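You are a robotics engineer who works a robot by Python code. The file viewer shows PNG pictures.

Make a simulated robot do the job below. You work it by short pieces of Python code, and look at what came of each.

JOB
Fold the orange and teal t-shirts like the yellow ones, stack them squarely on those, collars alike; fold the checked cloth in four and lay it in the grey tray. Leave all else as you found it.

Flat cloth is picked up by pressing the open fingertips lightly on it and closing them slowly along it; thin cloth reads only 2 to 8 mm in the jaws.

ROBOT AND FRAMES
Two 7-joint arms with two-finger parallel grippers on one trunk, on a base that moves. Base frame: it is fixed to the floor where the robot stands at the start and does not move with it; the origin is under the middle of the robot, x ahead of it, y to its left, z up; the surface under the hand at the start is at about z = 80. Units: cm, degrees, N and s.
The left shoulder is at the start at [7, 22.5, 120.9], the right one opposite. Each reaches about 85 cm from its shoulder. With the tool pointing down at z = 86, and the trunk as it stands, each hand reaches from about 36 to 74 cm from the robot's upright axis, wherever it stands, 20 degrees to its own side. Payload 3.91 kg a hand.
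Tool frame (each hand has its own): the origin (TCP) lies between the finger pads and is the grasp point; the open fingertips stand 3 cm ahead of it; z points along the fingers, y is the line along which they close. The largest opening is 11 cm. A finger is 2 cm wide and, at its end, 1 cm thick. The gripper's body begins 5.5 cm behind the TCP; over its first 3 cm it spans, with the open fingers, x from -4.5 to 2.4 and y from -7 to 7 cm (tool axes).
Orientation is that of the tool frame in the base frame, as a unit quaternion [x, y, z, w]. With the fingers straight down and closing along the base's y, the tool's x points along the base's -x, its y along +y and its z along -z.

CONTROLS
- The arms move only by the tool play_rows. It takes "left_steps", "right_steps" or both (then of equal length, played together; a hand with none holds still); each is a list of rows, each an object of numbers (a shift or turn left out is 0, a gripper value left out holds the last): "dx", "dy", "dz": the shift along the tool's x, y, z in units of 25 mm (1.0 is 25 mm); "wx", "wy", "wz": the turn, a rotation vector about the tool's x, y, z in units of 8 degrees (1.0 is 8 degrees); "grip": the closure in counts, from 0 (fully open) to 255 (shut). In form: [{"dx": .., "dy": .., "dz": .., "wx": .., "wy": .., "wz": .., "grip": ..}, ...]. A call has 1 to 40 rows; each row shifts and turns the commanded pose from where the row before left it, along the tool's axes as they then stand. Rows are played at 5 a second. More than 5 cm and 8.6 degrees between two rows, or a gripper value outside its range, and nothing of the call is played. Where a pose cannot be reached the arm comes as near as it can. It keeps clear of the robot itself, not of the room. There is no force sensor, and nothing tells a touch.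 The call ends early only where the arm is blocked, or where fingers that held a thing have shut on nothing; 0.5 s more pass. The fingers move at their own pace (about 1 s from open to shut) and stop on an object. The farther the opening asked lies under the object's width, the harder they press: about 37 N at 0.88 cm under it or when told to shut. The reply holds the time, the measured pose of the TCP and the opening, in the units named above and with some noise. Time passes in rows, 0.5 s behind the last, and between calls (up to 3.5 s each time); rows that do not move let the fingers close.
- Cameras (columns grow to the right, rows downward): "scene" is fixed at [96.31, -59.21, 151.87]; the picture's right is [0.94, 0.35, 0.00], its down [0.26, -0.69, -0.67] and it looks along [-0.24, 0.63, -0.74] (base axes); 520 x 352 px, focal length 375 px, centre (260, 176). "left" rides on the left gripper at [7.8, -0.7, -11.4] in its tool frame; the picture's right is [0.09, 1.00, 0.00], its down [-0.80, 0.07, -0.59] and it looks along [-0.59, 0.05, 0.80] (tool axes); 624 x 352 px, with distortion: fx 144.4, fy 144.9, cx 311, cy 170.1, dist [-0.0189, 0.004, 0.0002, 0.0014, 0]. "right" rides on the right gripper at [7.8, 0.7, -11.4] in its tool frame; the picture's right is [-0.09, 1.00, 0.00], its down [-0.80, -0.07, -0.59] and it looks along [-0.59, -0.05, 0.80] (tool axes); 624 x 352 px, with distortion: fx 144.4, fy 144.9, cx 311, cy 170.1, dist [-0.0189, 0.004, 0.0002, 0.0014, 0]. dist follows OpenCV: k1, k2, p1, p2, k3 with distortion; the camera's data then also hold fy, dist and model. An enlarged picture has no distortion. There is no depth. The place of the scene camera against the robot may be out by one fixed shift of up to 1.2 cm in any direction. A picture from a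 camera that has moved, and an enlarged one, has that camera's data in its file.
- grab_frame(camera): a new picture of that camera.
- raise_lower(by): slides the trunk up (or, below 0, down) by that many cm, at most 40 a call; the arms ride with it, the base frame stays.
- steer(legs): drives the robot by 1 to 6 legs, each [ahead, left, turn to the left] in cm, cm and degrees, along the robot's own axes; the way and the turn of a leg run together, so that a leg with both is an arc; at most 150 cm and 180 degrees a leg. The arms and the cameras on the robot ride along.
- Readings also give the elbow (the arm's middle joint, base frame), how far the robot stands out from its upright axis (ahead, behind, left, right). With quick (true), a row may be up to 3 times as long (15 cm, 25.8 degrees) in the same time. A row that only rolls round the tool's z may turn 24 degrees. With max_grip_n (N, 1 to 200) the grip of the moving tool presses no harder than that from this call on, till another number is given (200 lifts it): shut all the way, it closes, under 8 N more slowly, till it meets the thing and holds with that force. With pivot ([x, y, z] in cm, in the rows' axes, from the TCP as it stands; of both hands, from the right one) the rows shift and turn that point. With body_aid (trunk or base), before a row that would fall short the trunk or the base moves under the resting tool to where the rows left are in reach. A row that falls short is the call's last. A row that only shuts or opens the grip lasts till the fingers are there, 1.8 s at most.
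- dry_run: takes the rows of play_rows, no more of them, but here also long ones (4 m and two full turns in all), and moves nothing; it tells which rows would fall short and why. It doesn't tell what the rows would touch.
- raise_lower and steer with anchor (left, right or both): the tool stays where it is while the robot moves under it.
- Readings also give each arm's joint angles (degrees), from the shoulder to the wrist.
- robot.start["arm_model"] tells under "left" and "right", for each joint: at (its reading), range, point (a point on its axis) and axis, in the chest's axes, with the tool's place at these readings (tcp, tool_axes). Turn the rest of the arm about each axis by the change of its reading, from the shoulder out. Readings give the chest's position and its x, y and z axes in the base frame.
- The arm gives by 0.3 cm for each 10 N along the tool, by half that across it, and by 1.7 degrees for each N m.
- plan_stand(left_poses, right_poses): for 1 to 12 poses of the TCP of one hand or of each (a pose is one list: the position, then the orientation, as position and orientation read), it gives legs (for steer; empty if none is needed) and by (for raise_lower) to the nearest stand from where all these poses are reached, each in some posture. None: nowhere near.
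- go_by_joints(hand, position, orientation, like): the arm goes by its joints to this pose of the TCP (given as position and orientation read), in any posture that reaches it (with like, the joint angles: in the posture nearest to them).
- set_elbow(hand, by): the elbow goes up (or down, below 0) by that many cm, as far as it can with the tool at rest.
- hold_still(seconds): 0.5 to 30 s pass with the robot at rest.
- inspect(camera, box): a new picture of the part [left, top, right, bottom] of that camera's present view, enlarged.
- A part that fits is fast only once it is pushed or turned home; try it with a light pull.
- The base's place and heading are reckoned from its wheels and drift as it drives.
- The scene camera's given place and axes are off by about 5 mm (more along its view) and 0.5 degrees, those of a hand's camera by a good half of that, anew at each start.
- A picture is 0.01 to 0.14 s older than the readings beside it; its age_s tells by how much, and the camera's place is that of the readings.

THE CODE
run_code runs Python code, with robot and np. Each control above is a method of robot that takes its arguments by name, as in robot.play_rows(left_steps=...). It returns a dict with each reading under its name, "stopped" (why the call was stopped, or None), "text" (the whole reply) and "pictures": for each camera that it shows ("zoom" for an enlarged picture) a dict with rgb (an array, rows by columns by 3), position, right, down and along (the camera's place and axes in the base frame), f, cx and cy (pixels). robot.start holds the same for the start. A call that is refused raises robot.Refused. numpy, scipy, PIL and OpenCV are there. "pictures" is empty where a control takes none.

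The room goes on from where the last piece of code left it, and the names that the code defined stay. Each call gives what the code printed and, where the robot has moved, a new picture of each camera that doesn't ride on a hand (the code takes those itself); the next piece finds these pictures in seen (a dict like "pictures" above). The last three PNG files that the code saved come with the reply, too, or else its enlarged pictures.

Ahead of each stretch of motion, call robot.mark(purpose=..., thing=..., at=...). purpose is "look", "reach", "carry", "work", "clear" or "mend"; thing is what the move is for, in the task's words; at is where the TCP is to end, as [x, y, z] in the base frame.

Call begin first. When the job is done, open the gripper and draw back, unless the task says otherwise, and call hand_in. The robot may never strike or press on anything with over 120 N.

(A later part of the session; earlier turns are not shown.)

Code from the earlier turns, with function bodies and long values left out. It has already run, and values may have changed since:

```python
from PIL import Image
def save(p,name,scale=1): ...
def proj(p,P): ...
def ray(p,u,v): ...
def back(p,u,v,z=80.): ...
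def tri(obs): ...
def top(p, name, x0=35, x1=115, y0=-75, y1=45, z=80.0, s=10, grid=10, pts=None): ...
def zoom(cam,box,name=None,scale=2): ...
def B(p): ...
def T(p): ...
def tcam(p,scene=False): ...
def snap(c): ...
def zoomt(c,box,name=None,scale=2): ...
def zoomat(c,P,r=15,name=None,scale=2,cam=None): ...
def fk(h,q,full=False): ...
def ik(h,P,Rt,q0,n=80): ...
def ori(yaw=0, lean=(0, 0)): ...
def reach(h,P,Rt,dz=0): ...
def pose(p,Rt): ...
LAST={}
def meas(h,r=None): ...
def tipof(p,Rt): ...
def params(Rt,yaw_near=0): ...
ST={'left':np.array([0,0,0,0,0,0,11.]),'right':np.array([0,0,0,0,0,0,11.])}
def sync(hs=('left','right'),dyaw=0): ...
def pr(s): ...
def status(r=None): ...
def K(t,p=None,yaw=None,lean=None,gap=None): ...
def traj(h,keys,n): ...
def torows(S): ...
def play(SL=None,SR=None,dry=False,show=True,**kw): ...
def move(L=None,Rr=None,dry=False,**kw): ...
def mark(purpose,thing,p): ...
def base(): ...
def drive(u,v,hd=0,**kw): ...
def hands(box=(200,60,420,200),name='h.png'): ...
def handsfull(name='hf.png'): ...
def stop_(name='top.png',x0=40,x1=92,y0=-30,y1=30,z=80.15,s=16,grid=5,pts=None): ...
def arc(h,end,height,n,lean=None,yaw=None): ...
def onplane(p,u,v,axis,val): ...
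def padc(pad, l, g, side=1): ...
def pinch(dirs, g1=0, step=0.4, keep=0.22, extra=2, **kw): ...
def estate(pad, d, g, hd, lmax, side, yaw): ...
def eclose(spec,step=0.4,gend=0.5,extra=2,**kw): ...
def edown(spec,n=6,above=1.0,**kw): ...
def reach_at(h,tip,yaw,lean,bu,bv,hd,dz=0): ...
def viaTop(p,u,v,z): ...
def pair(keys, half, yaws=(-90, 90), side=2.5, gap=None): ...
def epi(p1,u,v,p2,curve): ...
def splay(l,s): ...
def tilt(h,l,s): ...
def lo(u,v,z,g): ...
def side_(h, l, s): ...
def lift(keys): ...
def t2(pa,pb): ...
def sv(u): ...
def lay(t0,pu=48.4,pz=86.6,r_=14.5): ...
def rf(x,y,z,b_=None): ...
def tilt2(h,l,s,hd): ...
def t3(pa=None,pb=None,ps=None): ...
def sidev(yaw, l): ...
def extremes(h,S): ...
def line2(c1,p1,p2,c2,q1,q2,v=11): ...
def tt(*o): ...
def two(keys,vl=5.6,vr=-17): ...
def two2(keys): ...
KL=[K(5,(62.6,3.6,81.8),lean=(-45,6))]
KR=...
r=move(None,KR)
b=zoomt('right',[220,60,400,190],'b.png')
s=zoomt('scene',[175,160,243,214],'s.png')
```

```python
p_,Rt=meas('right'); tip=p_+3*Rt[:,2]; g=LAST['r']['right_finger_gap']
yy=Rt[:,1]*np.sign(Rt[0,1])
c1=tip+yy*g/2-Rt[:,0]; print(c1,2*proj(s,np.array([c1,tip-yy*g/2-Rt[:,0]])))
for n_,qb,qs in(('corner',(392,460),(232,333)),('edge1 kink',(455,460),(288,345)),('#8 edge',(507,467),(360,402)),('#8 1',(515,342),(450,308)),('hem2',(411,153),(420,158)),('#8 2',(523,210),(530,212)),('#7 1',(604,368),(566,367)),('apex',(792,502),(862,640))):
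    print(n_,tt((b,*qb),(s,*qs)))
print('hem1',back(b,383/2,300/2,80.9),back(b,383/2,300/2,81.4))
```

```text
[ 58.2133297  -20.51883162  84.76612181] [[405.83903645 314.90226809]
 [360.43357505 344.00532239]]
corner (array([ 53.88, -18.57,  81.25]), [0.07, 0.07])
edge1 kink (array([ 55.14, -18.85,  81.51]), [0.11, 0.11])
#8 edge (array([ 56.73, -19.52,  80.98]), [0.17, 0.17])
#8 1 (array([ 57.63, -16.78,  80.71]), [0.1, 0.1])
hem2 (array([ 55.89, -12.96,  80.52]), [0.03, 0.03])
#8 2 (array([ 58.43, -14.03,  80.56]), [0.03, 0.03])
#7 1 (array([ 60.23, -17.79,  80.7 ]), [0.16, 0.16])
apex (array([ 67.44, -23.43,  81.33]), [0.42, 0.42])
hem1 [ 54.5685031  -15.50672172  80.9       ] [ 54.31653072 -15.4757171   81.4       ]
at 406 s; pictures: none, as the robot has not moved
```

```python
spec={'right':dict(pad=(56.35,-18.0,80.05),d=(0.966,-0.26),g=3.4,hd=0.25,lmax=12,side=(0,0),yaw=255,gend=0.3)}
e=estate(**{k:v for k,v in spec['right'].items() if k!='gend'}); print(e)
KR=[K(6,e[:3]+[0,0,2.2],yaw=255,lean=e[4:6],gap=3.4),K(7,e[:3]+[0,0,1.0]),K(10,e[:3])]
r=move(None,KR,dry=True)
if 'every row' in r['text']:
    mark('mend','checked cloth',e[:3])
    r=move(None,KR)
    b1=zoomt('right',[250,90,370,170],'a.png')
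    r=eclose(spec)
    b=zoomt('right',[250,90,370,170],'b.png'); s=zoomt('scene',[175,160,243,214],'s.png')
```

```text
[ 54.71286408 -17.559363    79.925      255.          -4.07182278   1.09593574   3.4       ]
right rows 10 max step 1.2 max turn 7.77
every row is in reach
t 407.8 stopped None base [13.58, -3.3, 11.7] chest z 120.8
  left tip [62.58  3.68 81.73] ang [-88.2 -45.    5.9] gap 0.2 | cmd [ 62.6   3.6  81.8 -88.  -45.    6.    0. ] q [89.1, 36.9, -126.5, 117.2, -27.1, -56.4, 58.0]
  right tip [ 54.78 -17.58  80.2 ] ang [255.   -3.9   0.9] gap 3.39 | cmd [ 54.71 -17.56  79.92 255.    -4.07   1.1    3.4 ] q [90.0, 32.6, -111.8, 108.0, -68.9, -10.9, -90.3]
t 410.1 stopped None base [13.59, -3.29, 11.7] chest z 120.78
  left tip [62.58  3.71 81.75] ang [-88.2 -45.    5.9] gap 0.2 | cmd [ 62.6   3.6  81.8 -88.  -45.    6.    0. ] q [89.1, 36.9, -126.4, 117.1, -27.1, -56.2, 58.0]
  right tip [ 55.99 -17.85  80.23] ang [255.3 -11.2   2.9] gap 0.23 | cmd [ 56.21 -17.96  80.02 255.   -11.59   3.12   0.  ] q [90.3, 31.9, -113.3, 110.3, -68.5, -19.2, -87.9]
at 410 s; pictures: scene, a.png, b.png, s.png
```

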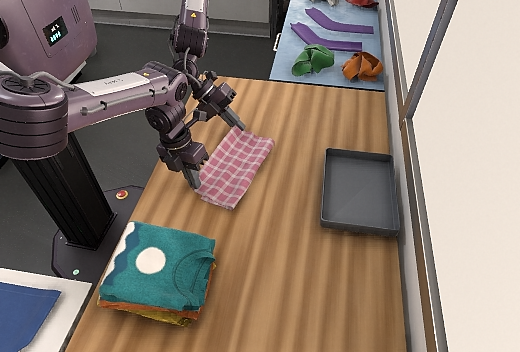

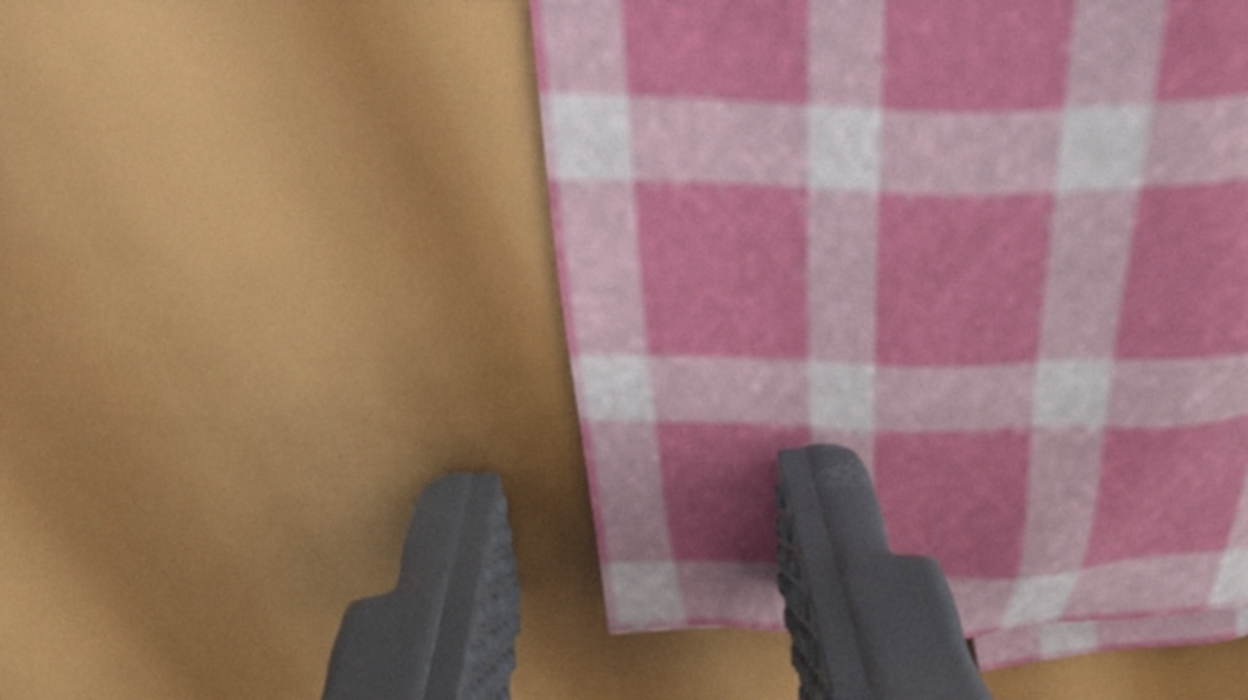

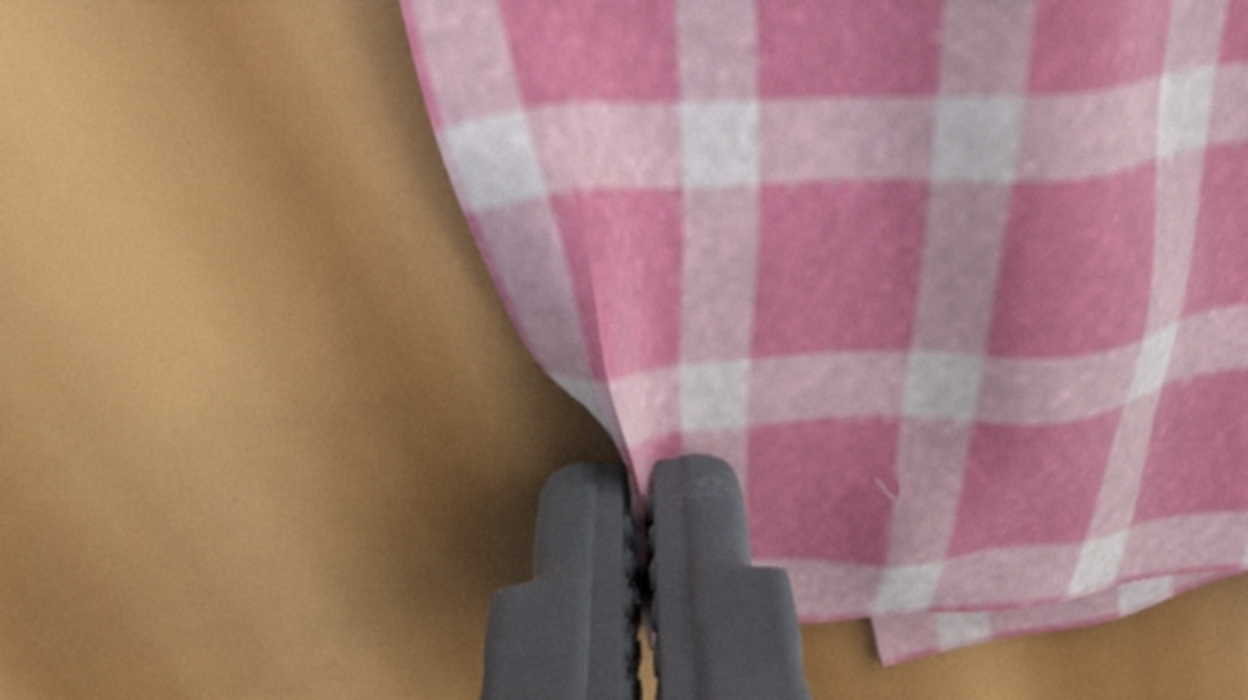

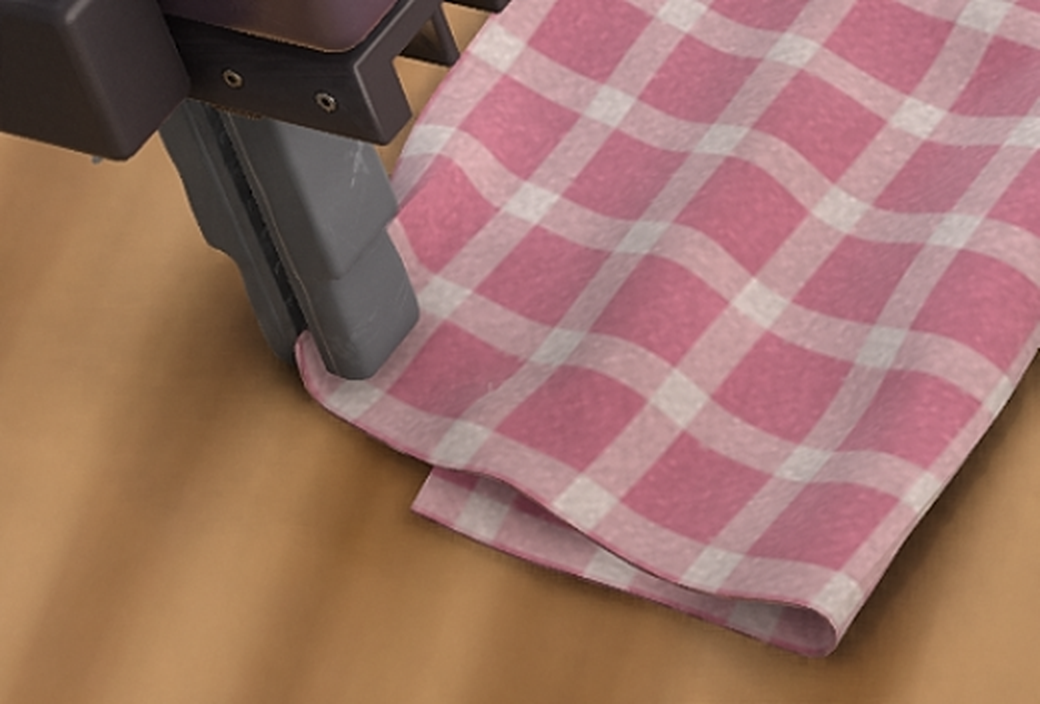

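```python
KL=[K(4,(64.3,3.0,86.3),lean=(-34,8)),K(9,(69.5,1.8,90),lean=(-20,6),yaw=-96),K(14,(76.3,0.1,88.9),lean=(-8,5),yaw=-99)]
KR=[K(4,(59,-18.9,86.3),lean=(-16,0)),K(9,(65.3,-20.4,90),lean=(-14,-1),yaw=259),K(14,(73,-22.3,88.4),lean=(-6,-3),yaw=261)]
SL=traj('left',KL,14);SR=traj('right',KR,14); print(np.round(np.linalg.norm(SL[:,:3]-SR[:,:3],axis=1),1))
r=move(KL,KR,dry=True)
if 'every row' in r['text']:
    mark('mend','checked cloth',(74.6,-11,88.6))
    r=move(KL,KR)
    b=zoomt('right',[170,20,400,190],'b.png'); a=zoomt('left',[195,95,335,195],'a.png')
    im1=top(a,None,52,82,-28,8,80.2,17,2); im2=top(b,None,52,82,-28,8,80.2,17,2)
    Image.fromarray(np.hstack([np.array(im1),np.array(im2)])).save('b.png'); stop_('top.png',52,82,-28,10,80.2,24,2);
```

```text
[22.6 22.5 22.5 22.5 22.5 22.5 22.6 22.6 22.6 22.6 22.6 22.6 22.6 22.6 22.6]
left rows 14 max step 1.97 max turn 2.94
right rows 14 max step 2.27 max turn 1.68
every row is in reach
t 413.4 stopped None base [13.59, -3.3, 11.7] chest z 120.59
  left tip [76.35  0.05 88.85] ang [-98.9  -8.1   4.8] gap 0.2 | cmd [ 76.3   0.1  88.9 -99.   -8.    5.    0. ] q [97.1, 9.3, -110.9, 57.4, -67.4, 13.2, 41.6]
  right tip [ 73.08 -22.36  88.33] ang [261.2  -6.4  -3.1] gap 0.23 | cmd [ 73.  -22.3  88.4 261.   -6.   -3.    0. ] q [98.7, 28.1, -110.6, 74.0, -69.2, 9.0, -123.4]
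at 414 s; pictures: scene, a.png, b.png, top.png
```

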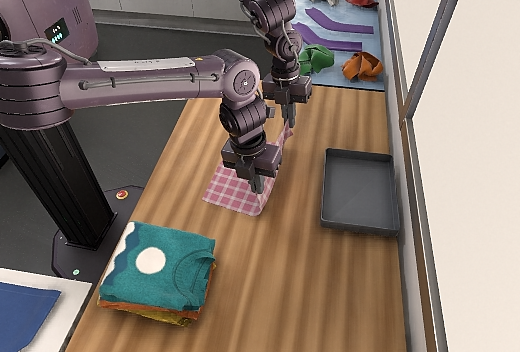

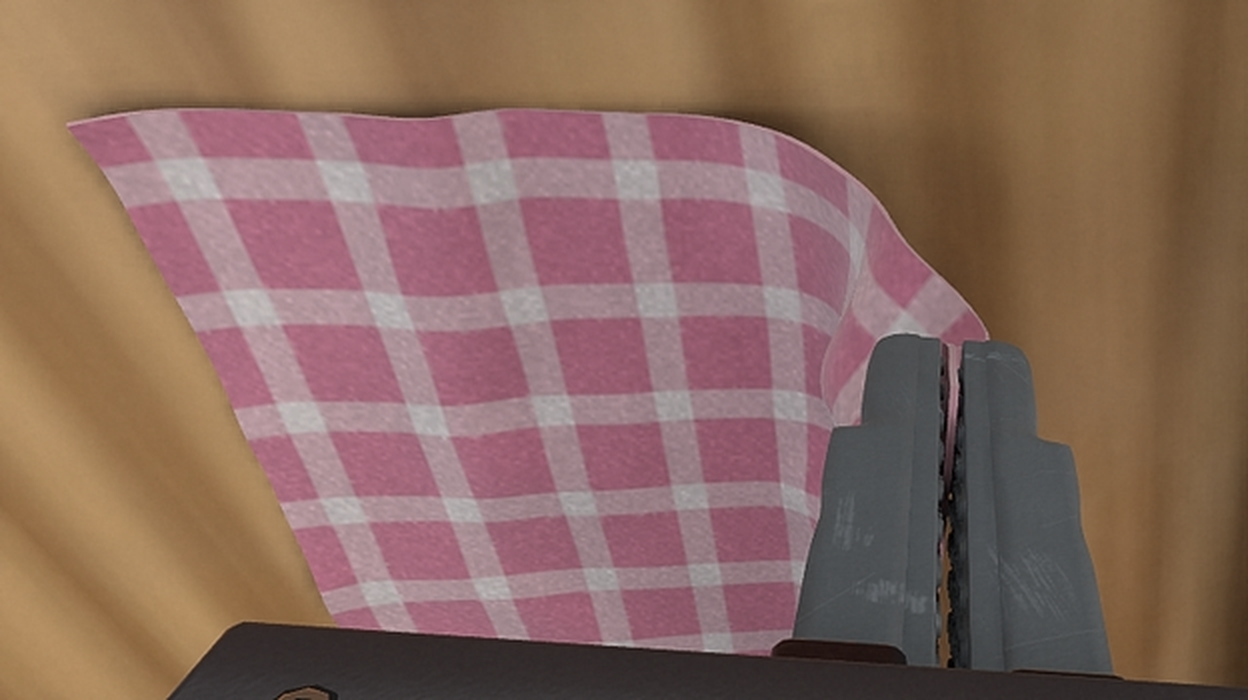

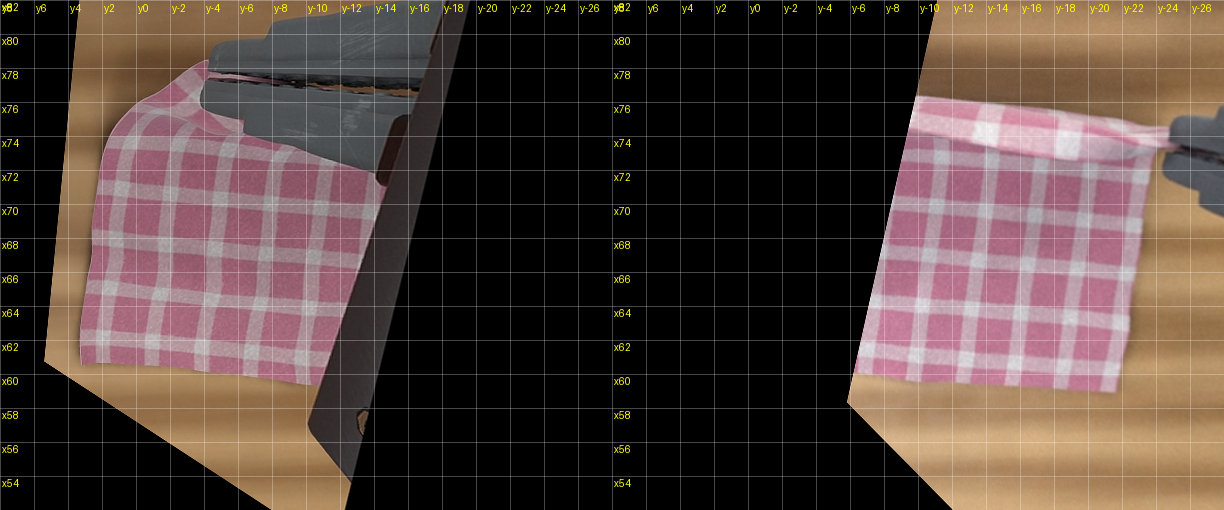

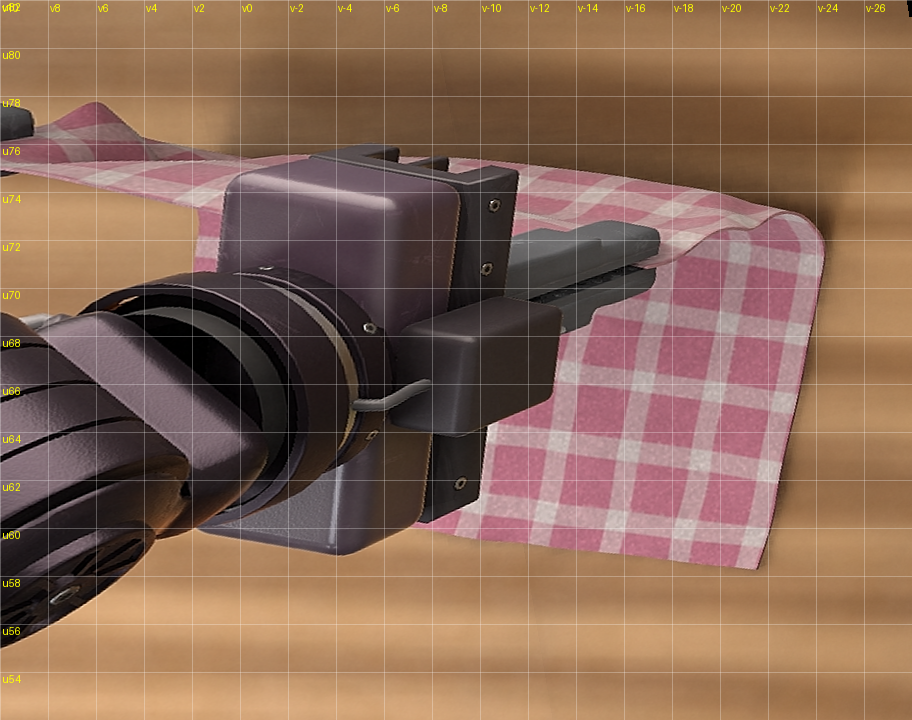

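```python
f_=np.array([0.991,-0.131]); EL=np.array([62.9,2.1]); ER=np.array([61.5,-20.55])
def ln_(l,s_,ang=-7):
    a_=np.radians(ang); return (-l*np.cos(a_)-s_*np.sin(a_),-l*np.sin(a_)+s_*np.cos(a_))
ks=[(4,8.0,88.7,15),(8,4.0,86.7,26),(11,1.3,84.0,36),(14,0,81.6,44)]
KL=[K(t,(*(EL+al*f_),z),lean=ln_(l,4),yaw=-96) for t,al,z,l in ks]; KR=[K(t,(*(ER+al*f_),z),lean=ln_(l,-3),yaw=264) for t,al,z,l in ks]
r=move(KL,KR,dry=True)
if 'every row' in r['text']:
    mark('work','checked cloth',(62.2,-9.2,81.6))
    r=move(KL,KR)
    a=zoomt('left',[250,80,420,195],'a.png'); s=zoomt('scene',[195,160,273,220],'s.png'); stop_('top.png',52,78,-28,10,80.8,26,2);
```

```text
left rows 14 max step 1.92 max turn 3.33
right rows 14 max step 1.53 max turn 3.33
every row is in reach
t 417.1 stopped None base [13.58, -3.3, 11.7] chest z 120.63
  left tip [62.9   2.12 81.49] ang [-96.1 -43.2   9.5] gap 0.2 | cmd [ 62.9    2.1   81.6  -96.   -43.18   9.33   0.  ] q [89.0, 37.0, -125.9, 116.3, -24.0, -52.3, 48.4]
  right tip [ 61.55 -20.57  81.55] ang [264.4 -43.9   1.9] gap 0.23 | cmd [ 61.5  -20.55  81.6  264.   -44.04   2.38   0.  ] q [89.9, 40.2, -125.8, 119.9, -41.2, -59.5, -110.2]
at 417 s; pictures: scene, a.png, s.png, top.png
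```

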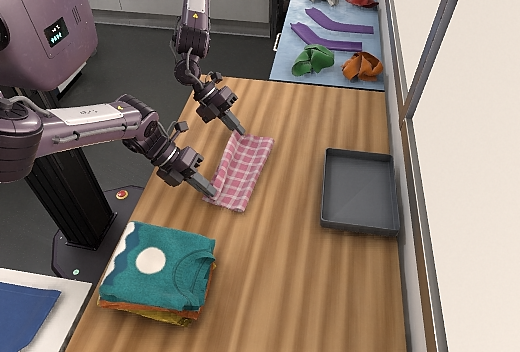

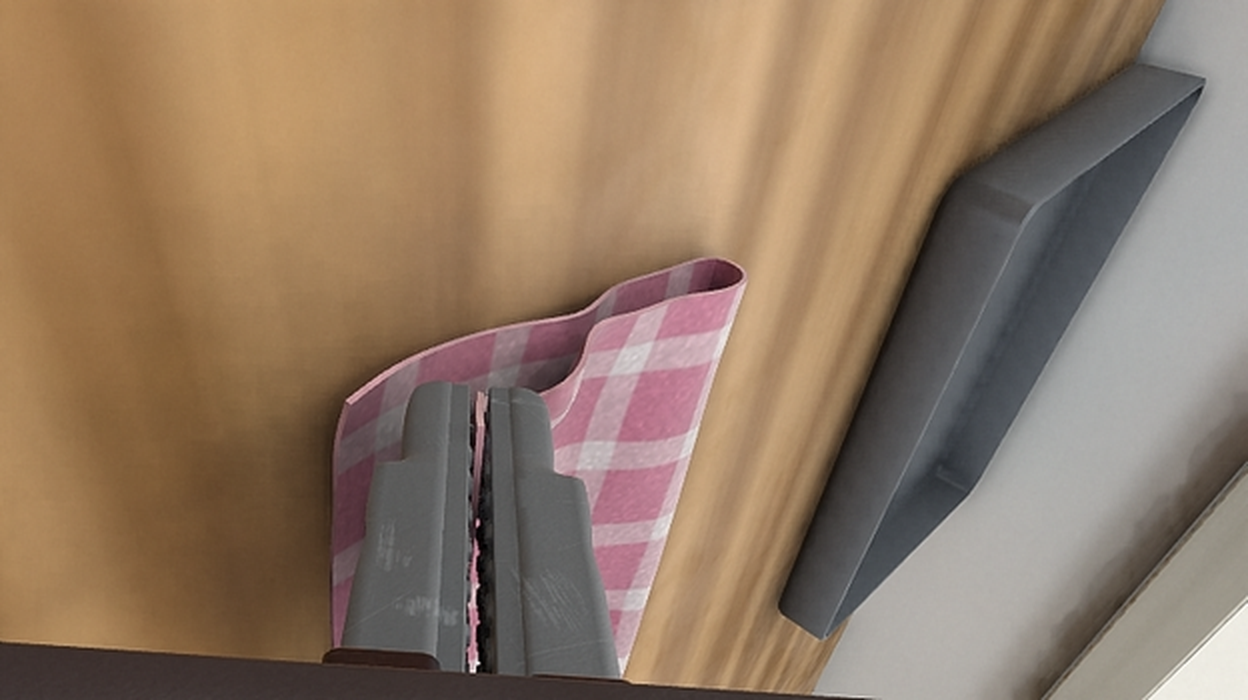

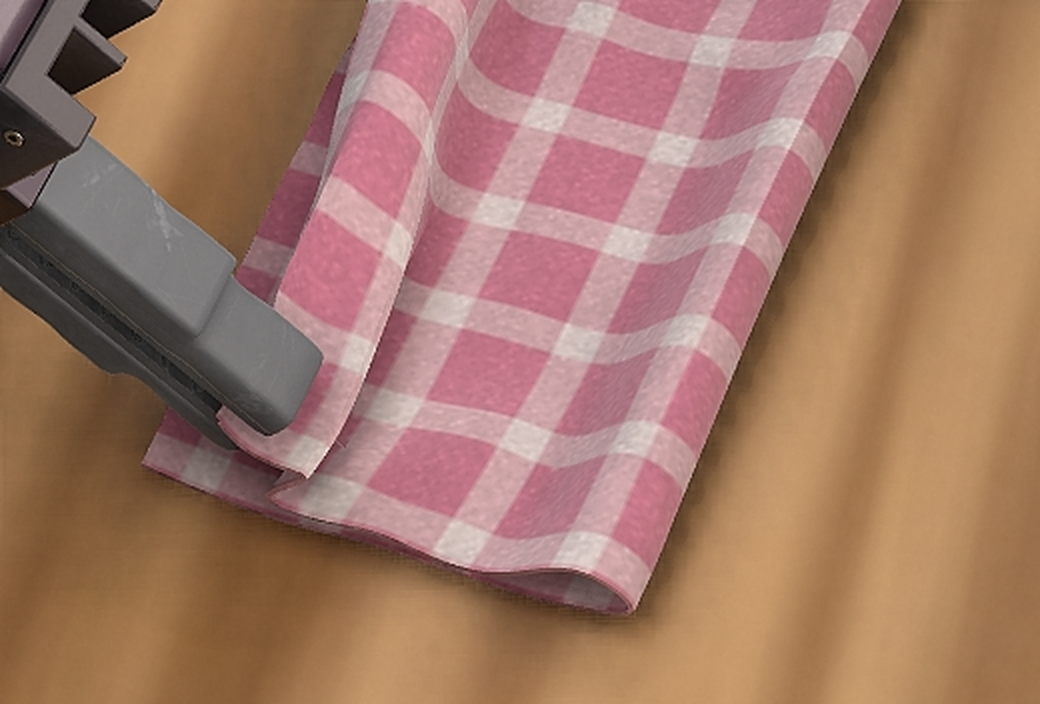

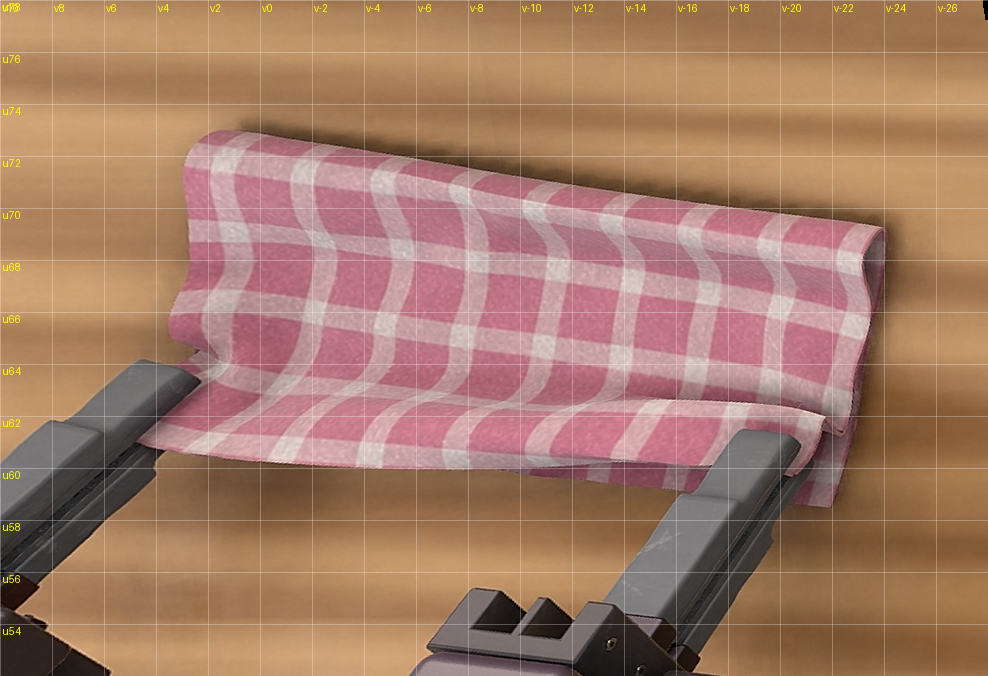

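```python
def rel(h,pull,n0=4,g=2.6,out=(4,4)):
    st=ST[h]; Rg=ori(st[3],st[4:6]); yy=Rg[:,1]*np.sign(Rg[2,1]); P=st[:3]-np.r_[pull*f_,0]
    P1=P+yy*g/2
    return [K(n0,P,gap=0),K(n0+1,P,gap=1.2),K(n0+3,P+yy*g/2*0.8,gap=g),K(n0+4,P1,gap=g),K(n0+10,P1+np.r_[-out[0]*f_,out[1]],gap=g)]
KL=rel('left',0.3,out=(4,3)); KR=rel('right',1.8,out=(4,3))
r=move(KL,KR,dry=True)
if 'every row' in r['text']:
    mark('clear','checked cloth',(58,-9,85.5))
    r=move(KL,KR)
    a=zoomt('left',[250,80,420,195],'a.png'); s=zoomt('scene',[190,120,290,220],'s.png'); stop_('top.png',52,78,-28,10,80.6,26,2);
```

```text
left rows 14 max step 1.18 max turn 0.0
right rows 14 max step 1.18 max turn 0.0
every row is in reach
t 420.8 stopped None base [13.58, -3.3, 11.7] chest z 120.63
  left tip [59.62  2.63 85.44] ang [-95.6 -43.1   9.1] gap 2.57 | cmd [ 59.57   2.6   85.5  -96.   -43.18   9.33   2.6 ] q [90.7, 41.5, -120.3, 126.0, -37.6, -55.7, 57.3]
  right tip [ 56.74 -20.06  85.45] ang [264.3 -44.2   1.9] gap 2.61 | cmd [ 56.68 -19.91  85.5  264.   -44.04   2.38   2.6 ] q [83.9, 41.6, -112.6, 130.0, -70.1, -64.8, -89.2]
at 421 s; pictures: scene, a.png, s.png, top.png
```

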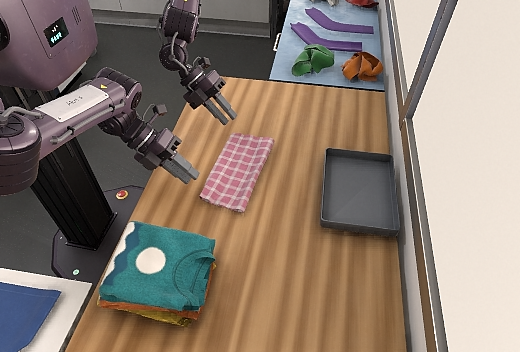

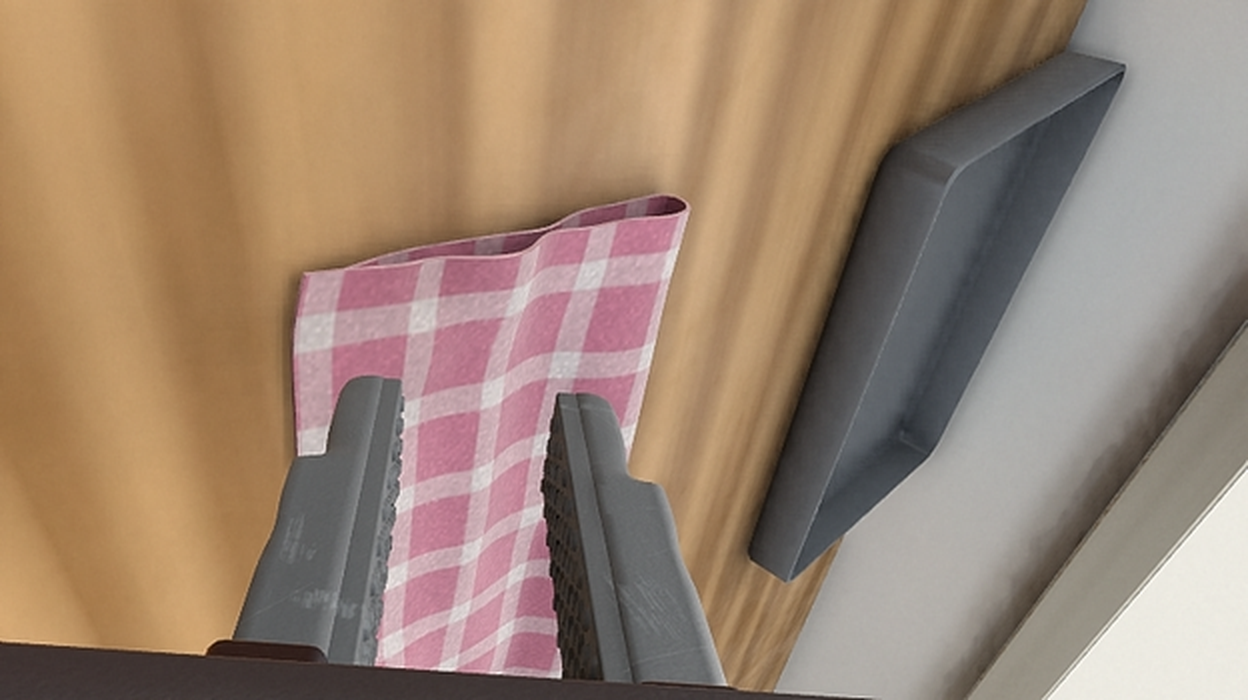

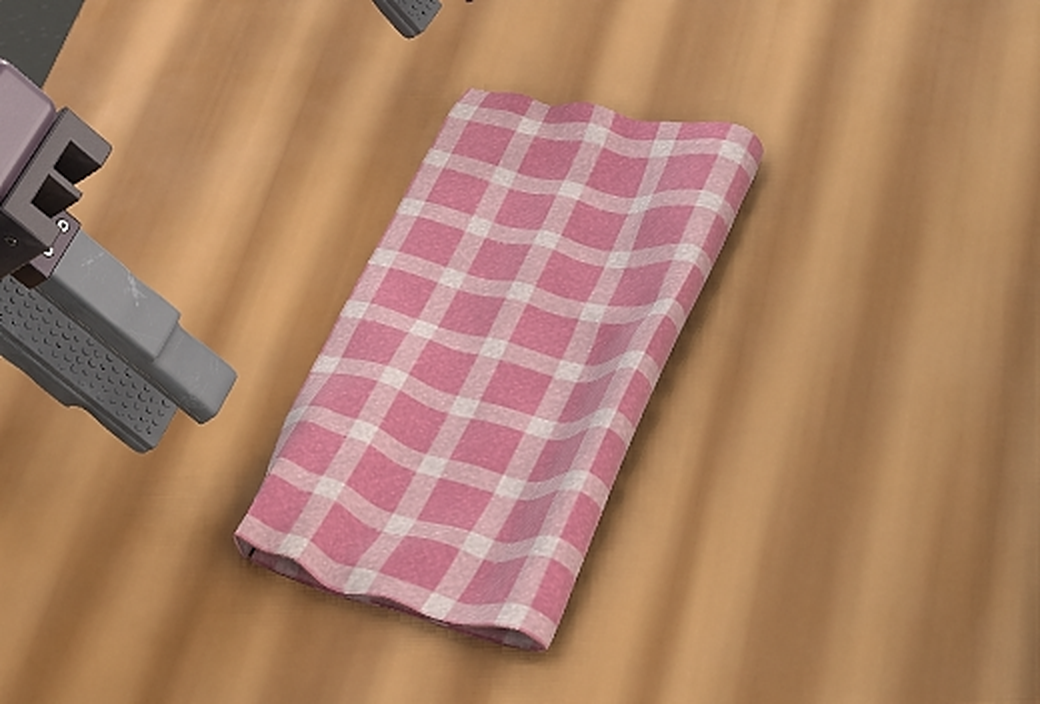

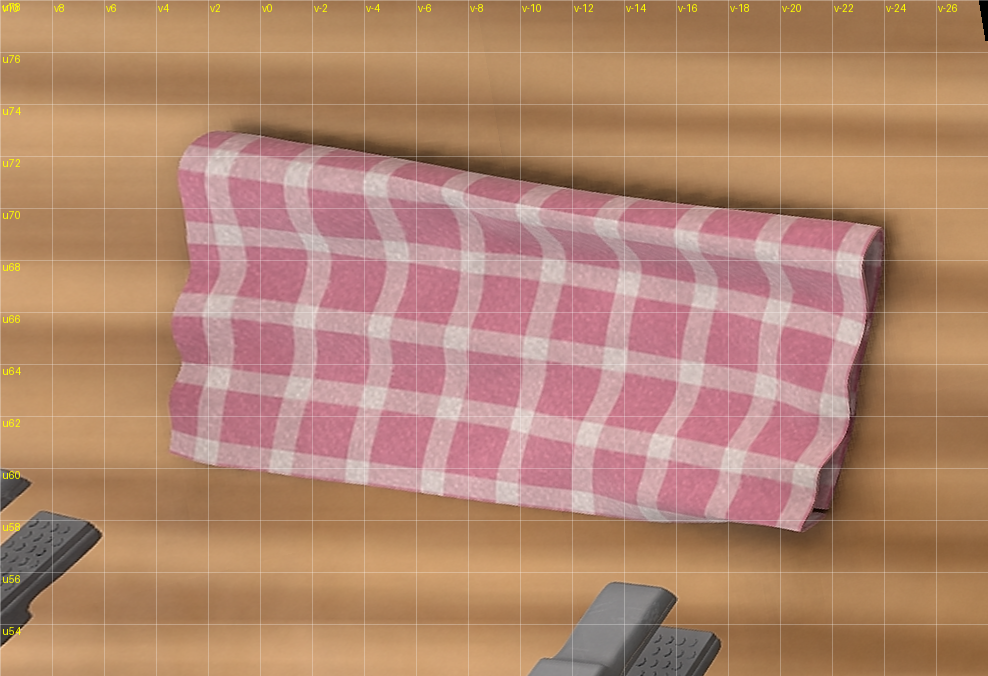

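```python
C=np.array([65.5,-10.2])
KL=[K(6,(62.5,-2,87.5)),K(12,None,yaw=-7.5,lean=(0,0),gap=5.2),K(13,(*C,83.6))]
KR=[K(5,(55,-24,93)),K(13,(53,-33,101),lean=(-25,-8))]
r=move(KL,KR,dry=True)
for bu,bv in((40,-16),(42,-18),(38,-18)):
    print(bu,bv,reach_at('left',(95.5,-19,92),0,(-8,5),bu,bv,0),reach_at('left',(95.5,-8,81.5),0,(-8,30),bu,bv,0))
```

```text
left rows 13 max step 1.91 max turn 8.24
right rows 13 max step 2.33 max turn 1.66
right hand would fall short: row 9 (row 9: joint 4, 5 at its end (1 is at the shoulder); short by 2.1 cm and 2.0 degrees; another posture of the arm reaches the last pose; with body_aid the robot looks for a place from which the rows are in reach)
40 -16 (array([  97.,    7., -100.,   72.,  -75.,    4.,  156.]), np.float64(0.0)) (array([ 74.,  40., -94.,  84., -49.,   7., 132.]), np.float64(0.0))
42 -18 (array([  97.,   12., -101.,   81.,  -75.,    3.,  160.]), np.float64(0.0)) (array([ 75.,  46., -96.,  90., -48.,   7., 133.]), np.float64(0.0))
38 -18 (array([  96.,    8., -101.,   69.,  -75.,    5.,  152.]), np.float64(0.03)) (array([ 74.,  40., -92.,  78., -51.,  10., 128.]), np.float64(0.02))
at 421 s; pictures: scene
```

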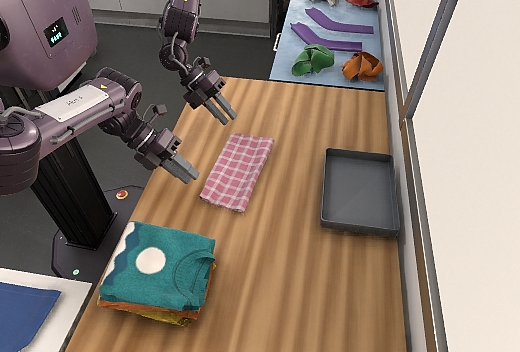

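```python
KR=[K(5,(56,-24,92)),K(13,(55,-34,100),lean=(-8,-10))]
r=move(KL,KR,dry=True)
if 'every row' in r['text']:
    mark('reach','checked cloth',(*C,80.3))
    r=move(KL,KR)
    a=zoomt('left',[170,40,450,200],'a.png'); top(a,'top.png',52,78,-28,10,80.6,26,2)
```

```text
left rows 13 max step 1.91 max turn 8.24
right rows 13 max step 2.19 max turn 2.93
every row is in reach
t 424.7 stopped None base [13.58, -3.3, 11.7] chest z 120.65
  left tip [ 65.6  -10.17  83.49] ang [-7.5 -0.2  0.2] gap 5.3 | cmd [ 65.5 -10.2  83.6  -7.5   0.    0.    5.2] q [91.4, -3.9, -109.6, 60.1, -73.0, 10.6, 147.4]
  right tip [ 55.07 -34.09  99.95] ang [264.2  -8.1 -10.1] gap 2.61 | cmd [ 55.  -34.  100.  264.   -8.  -10.    2.6] q [118.8, 75.2, -105.1, 121.7, -84.0, 13.5, -125.9]
at 425 s; pictures: scene, a.png, top.png
```

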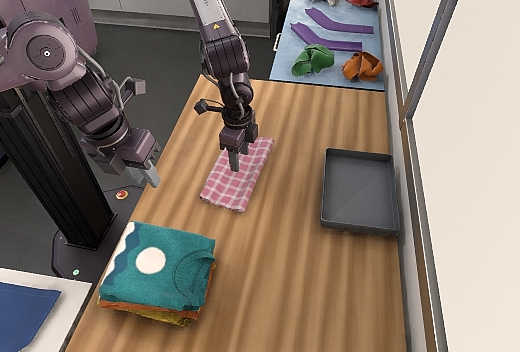

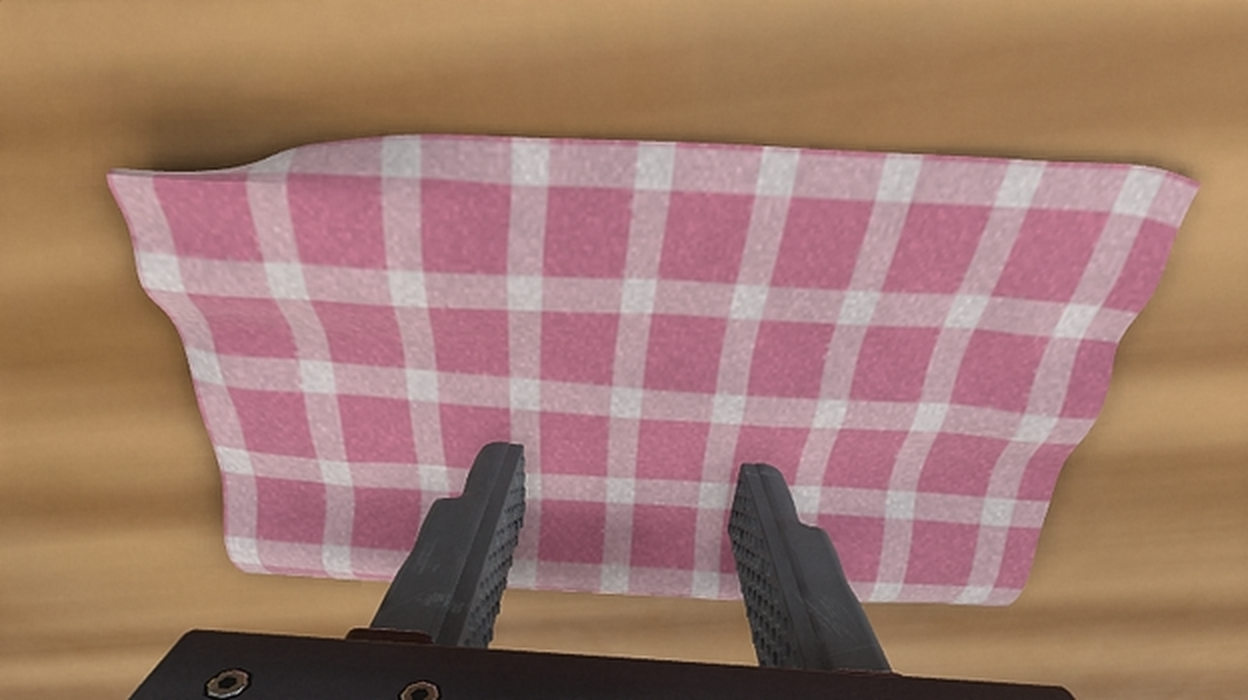

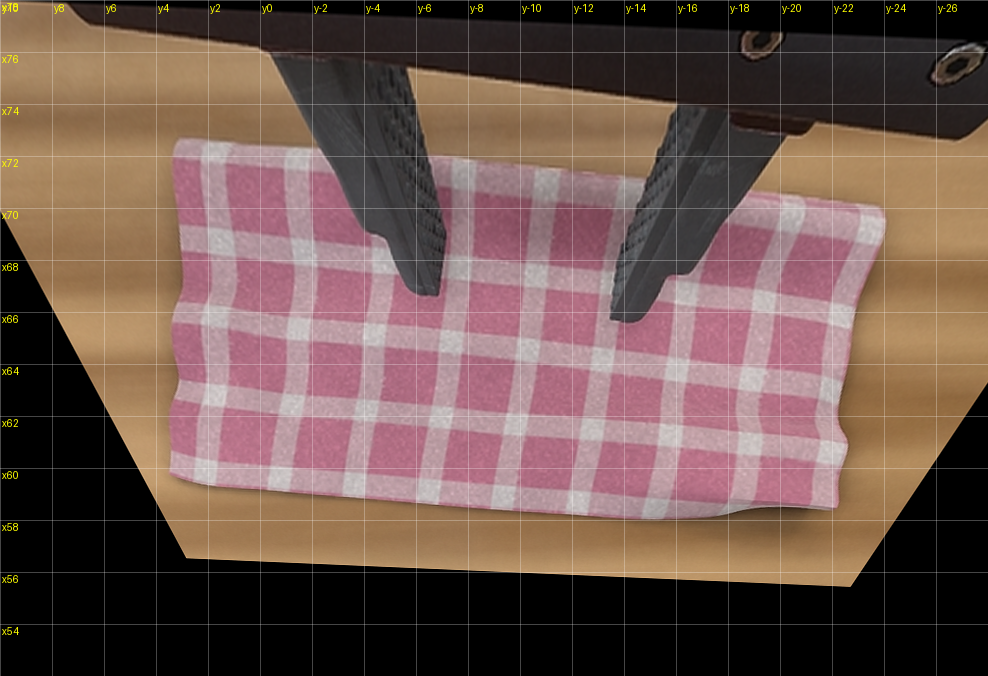

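```python
C=np.array([65.25,-9.95])
mark('reach','checked cloth',(*C,80.2))
r=move([K(3,(*C,81.2),yaw=-6),K(6,(*C,80.15))],None)
a1=zoomt('left',[170,40,450,200],'a.png')
r=pinch({'left':(0,0)})
a=zoomt('left',[170,40,450,200],'b.png'); s=zoomt('scene',[190,120,290,220],'s.png')
```

```text
t 426.6 stopped None base [13.58, -3.3, 11.7] chest z 120.66
  left tip [65.39 -9.87 80.21] ang [-6.2  0.  -0. ] gap 5.19 | cmd [65.25 -9.95 80.15 -6.    0.    0.    5.2 ] q [87.6, -4.5, -110.9, 57.6, -70.9, 8.7, 147.5]
  right tip [ 55.06 -34.09  99.94] ang [264.2  -8.1 -10.1] gap 2.61 | cmd [ 55.  -34.  100.  264.   -8.  -10.    2.6] q [118.8, 75.2, -105.2, 121.7, -83.9, 13.5, -125.9]
t 441.4 stopped None base [13.58, -3.29, 11.7] chest z 120.66
  left tip [65.33 -9.89 80.25] ang [-5.7 -0.3 -0.4] gap 0.78 | cmd [65.25 -9.95 80.15 -6.    0.    0.    0.  ] q [87.5, -4.8, -110.7, 57.5, -71.3, 8.2, 148.0]
  right tip [ 55.05 -34.07  99.95] ang [264.2  -8.1 -10.1] gap 2.61 | cmd [ 55.  -34.  100.  264.   -8.  -10.    2.6] q [118.7, 75.1, -105.2, 121.6, -83.9, 13.5, -125.9]
at 441 s; pictures: scene, a.png, b.png, s.png
```

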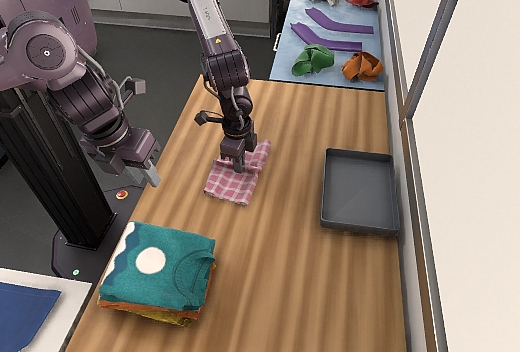

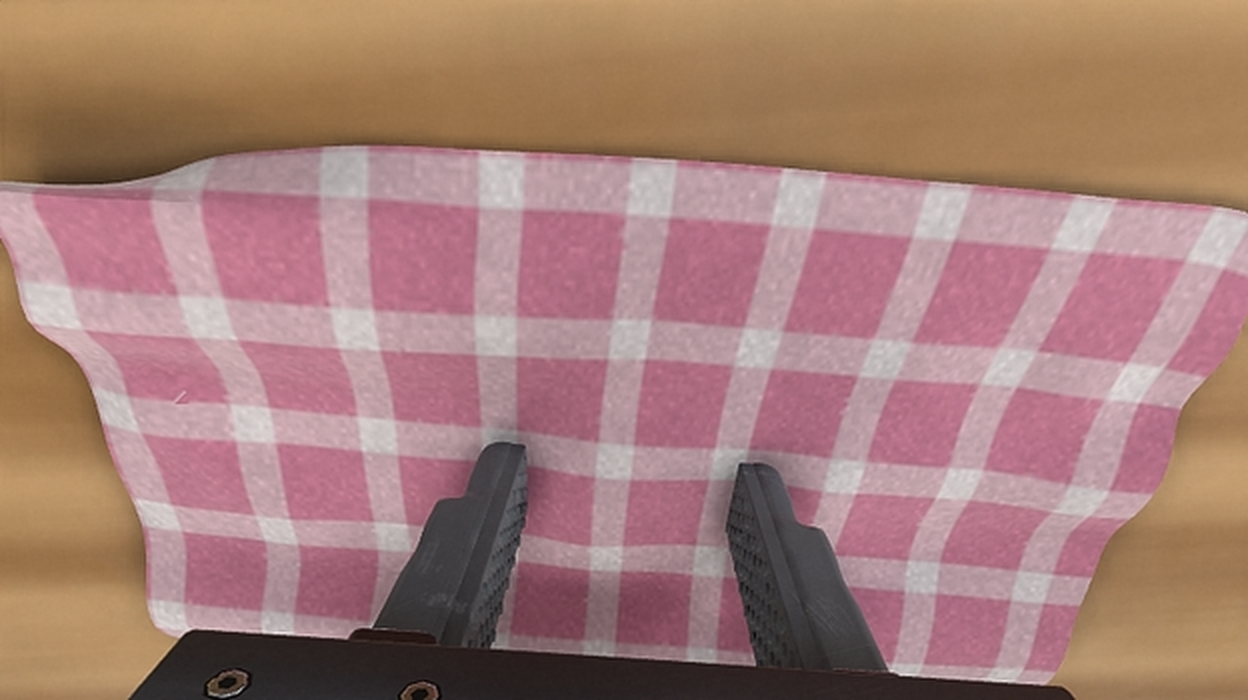

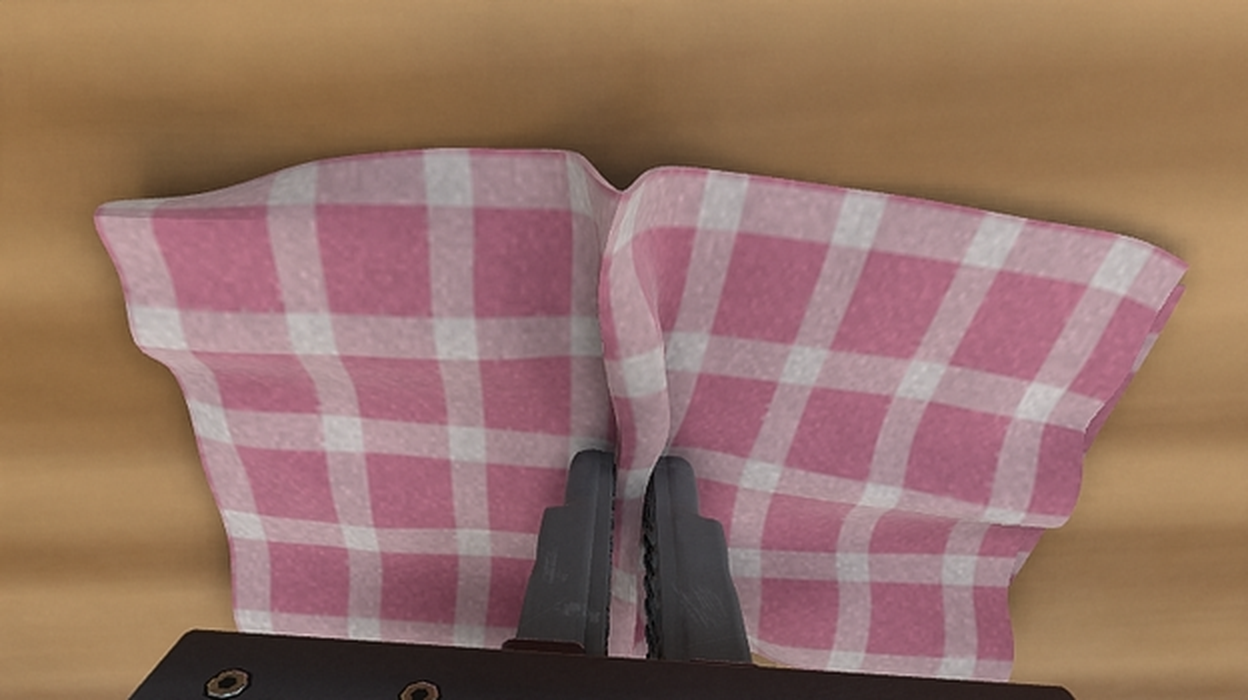

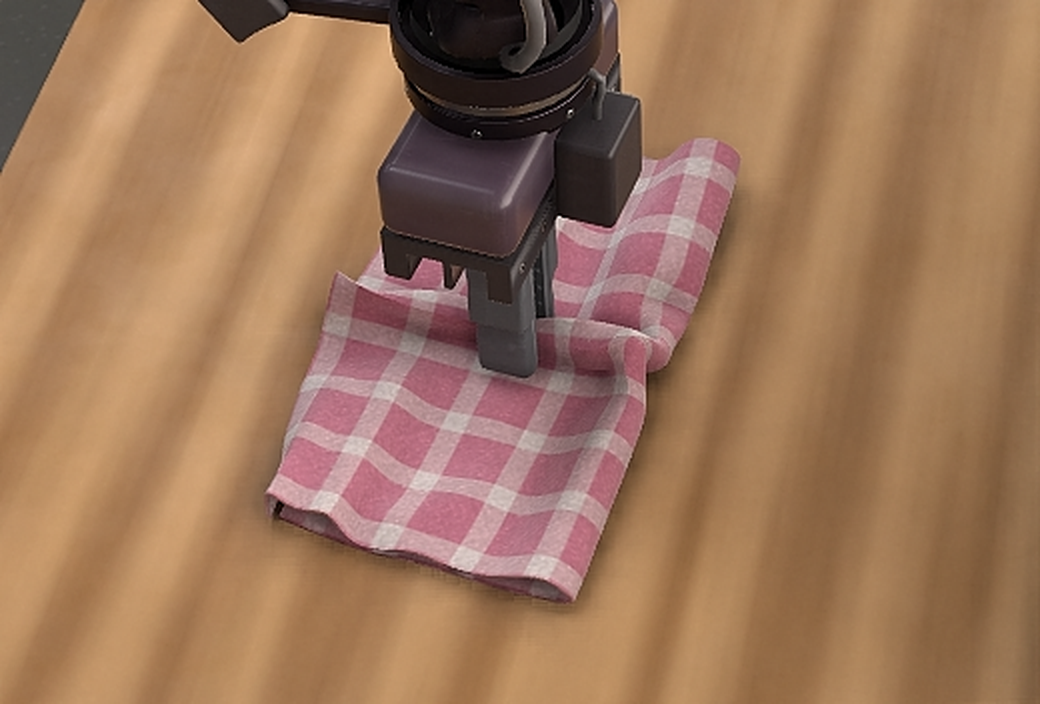

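```python
mark('work','checked cloth',(65.5,-9,97))
r=move([K(4,(65.25,-9.95,84.5)),K(12,(66.5,-9,97),yaw=-3,lean=(-3,0))],None)
a=zoomt('left',[220,60,400,200],'a.png'); s=zoomt('scene',[190,70,290,190],'s.png')
```

```text
t 444.3 stopped None base [13.58, -3.29, 11.7] chest z 120.7
  left tip [66.55 -8.94 96.91] ang [-3.2 -3.3 -0.2] gap 0.31 | cmd [66.5 -9.  97.  -3.  -3.   0.   0. ] q [111.8, -0.7, -112.8, 70.8, -74.2, 24.8, 157.7]
  right tip [ 55.06 -34.08  99.95] ang [264.2  -8.1 -10.1] gap 2.61 | cmd [ 55.  -34.  100.  264.   -8.  -10.    2.6] q [118.9, 75.2, -105.3, 121.7, -83.8, 13.4, -125.9]
at 446 s; pictures: scene, a.png, s.png
```

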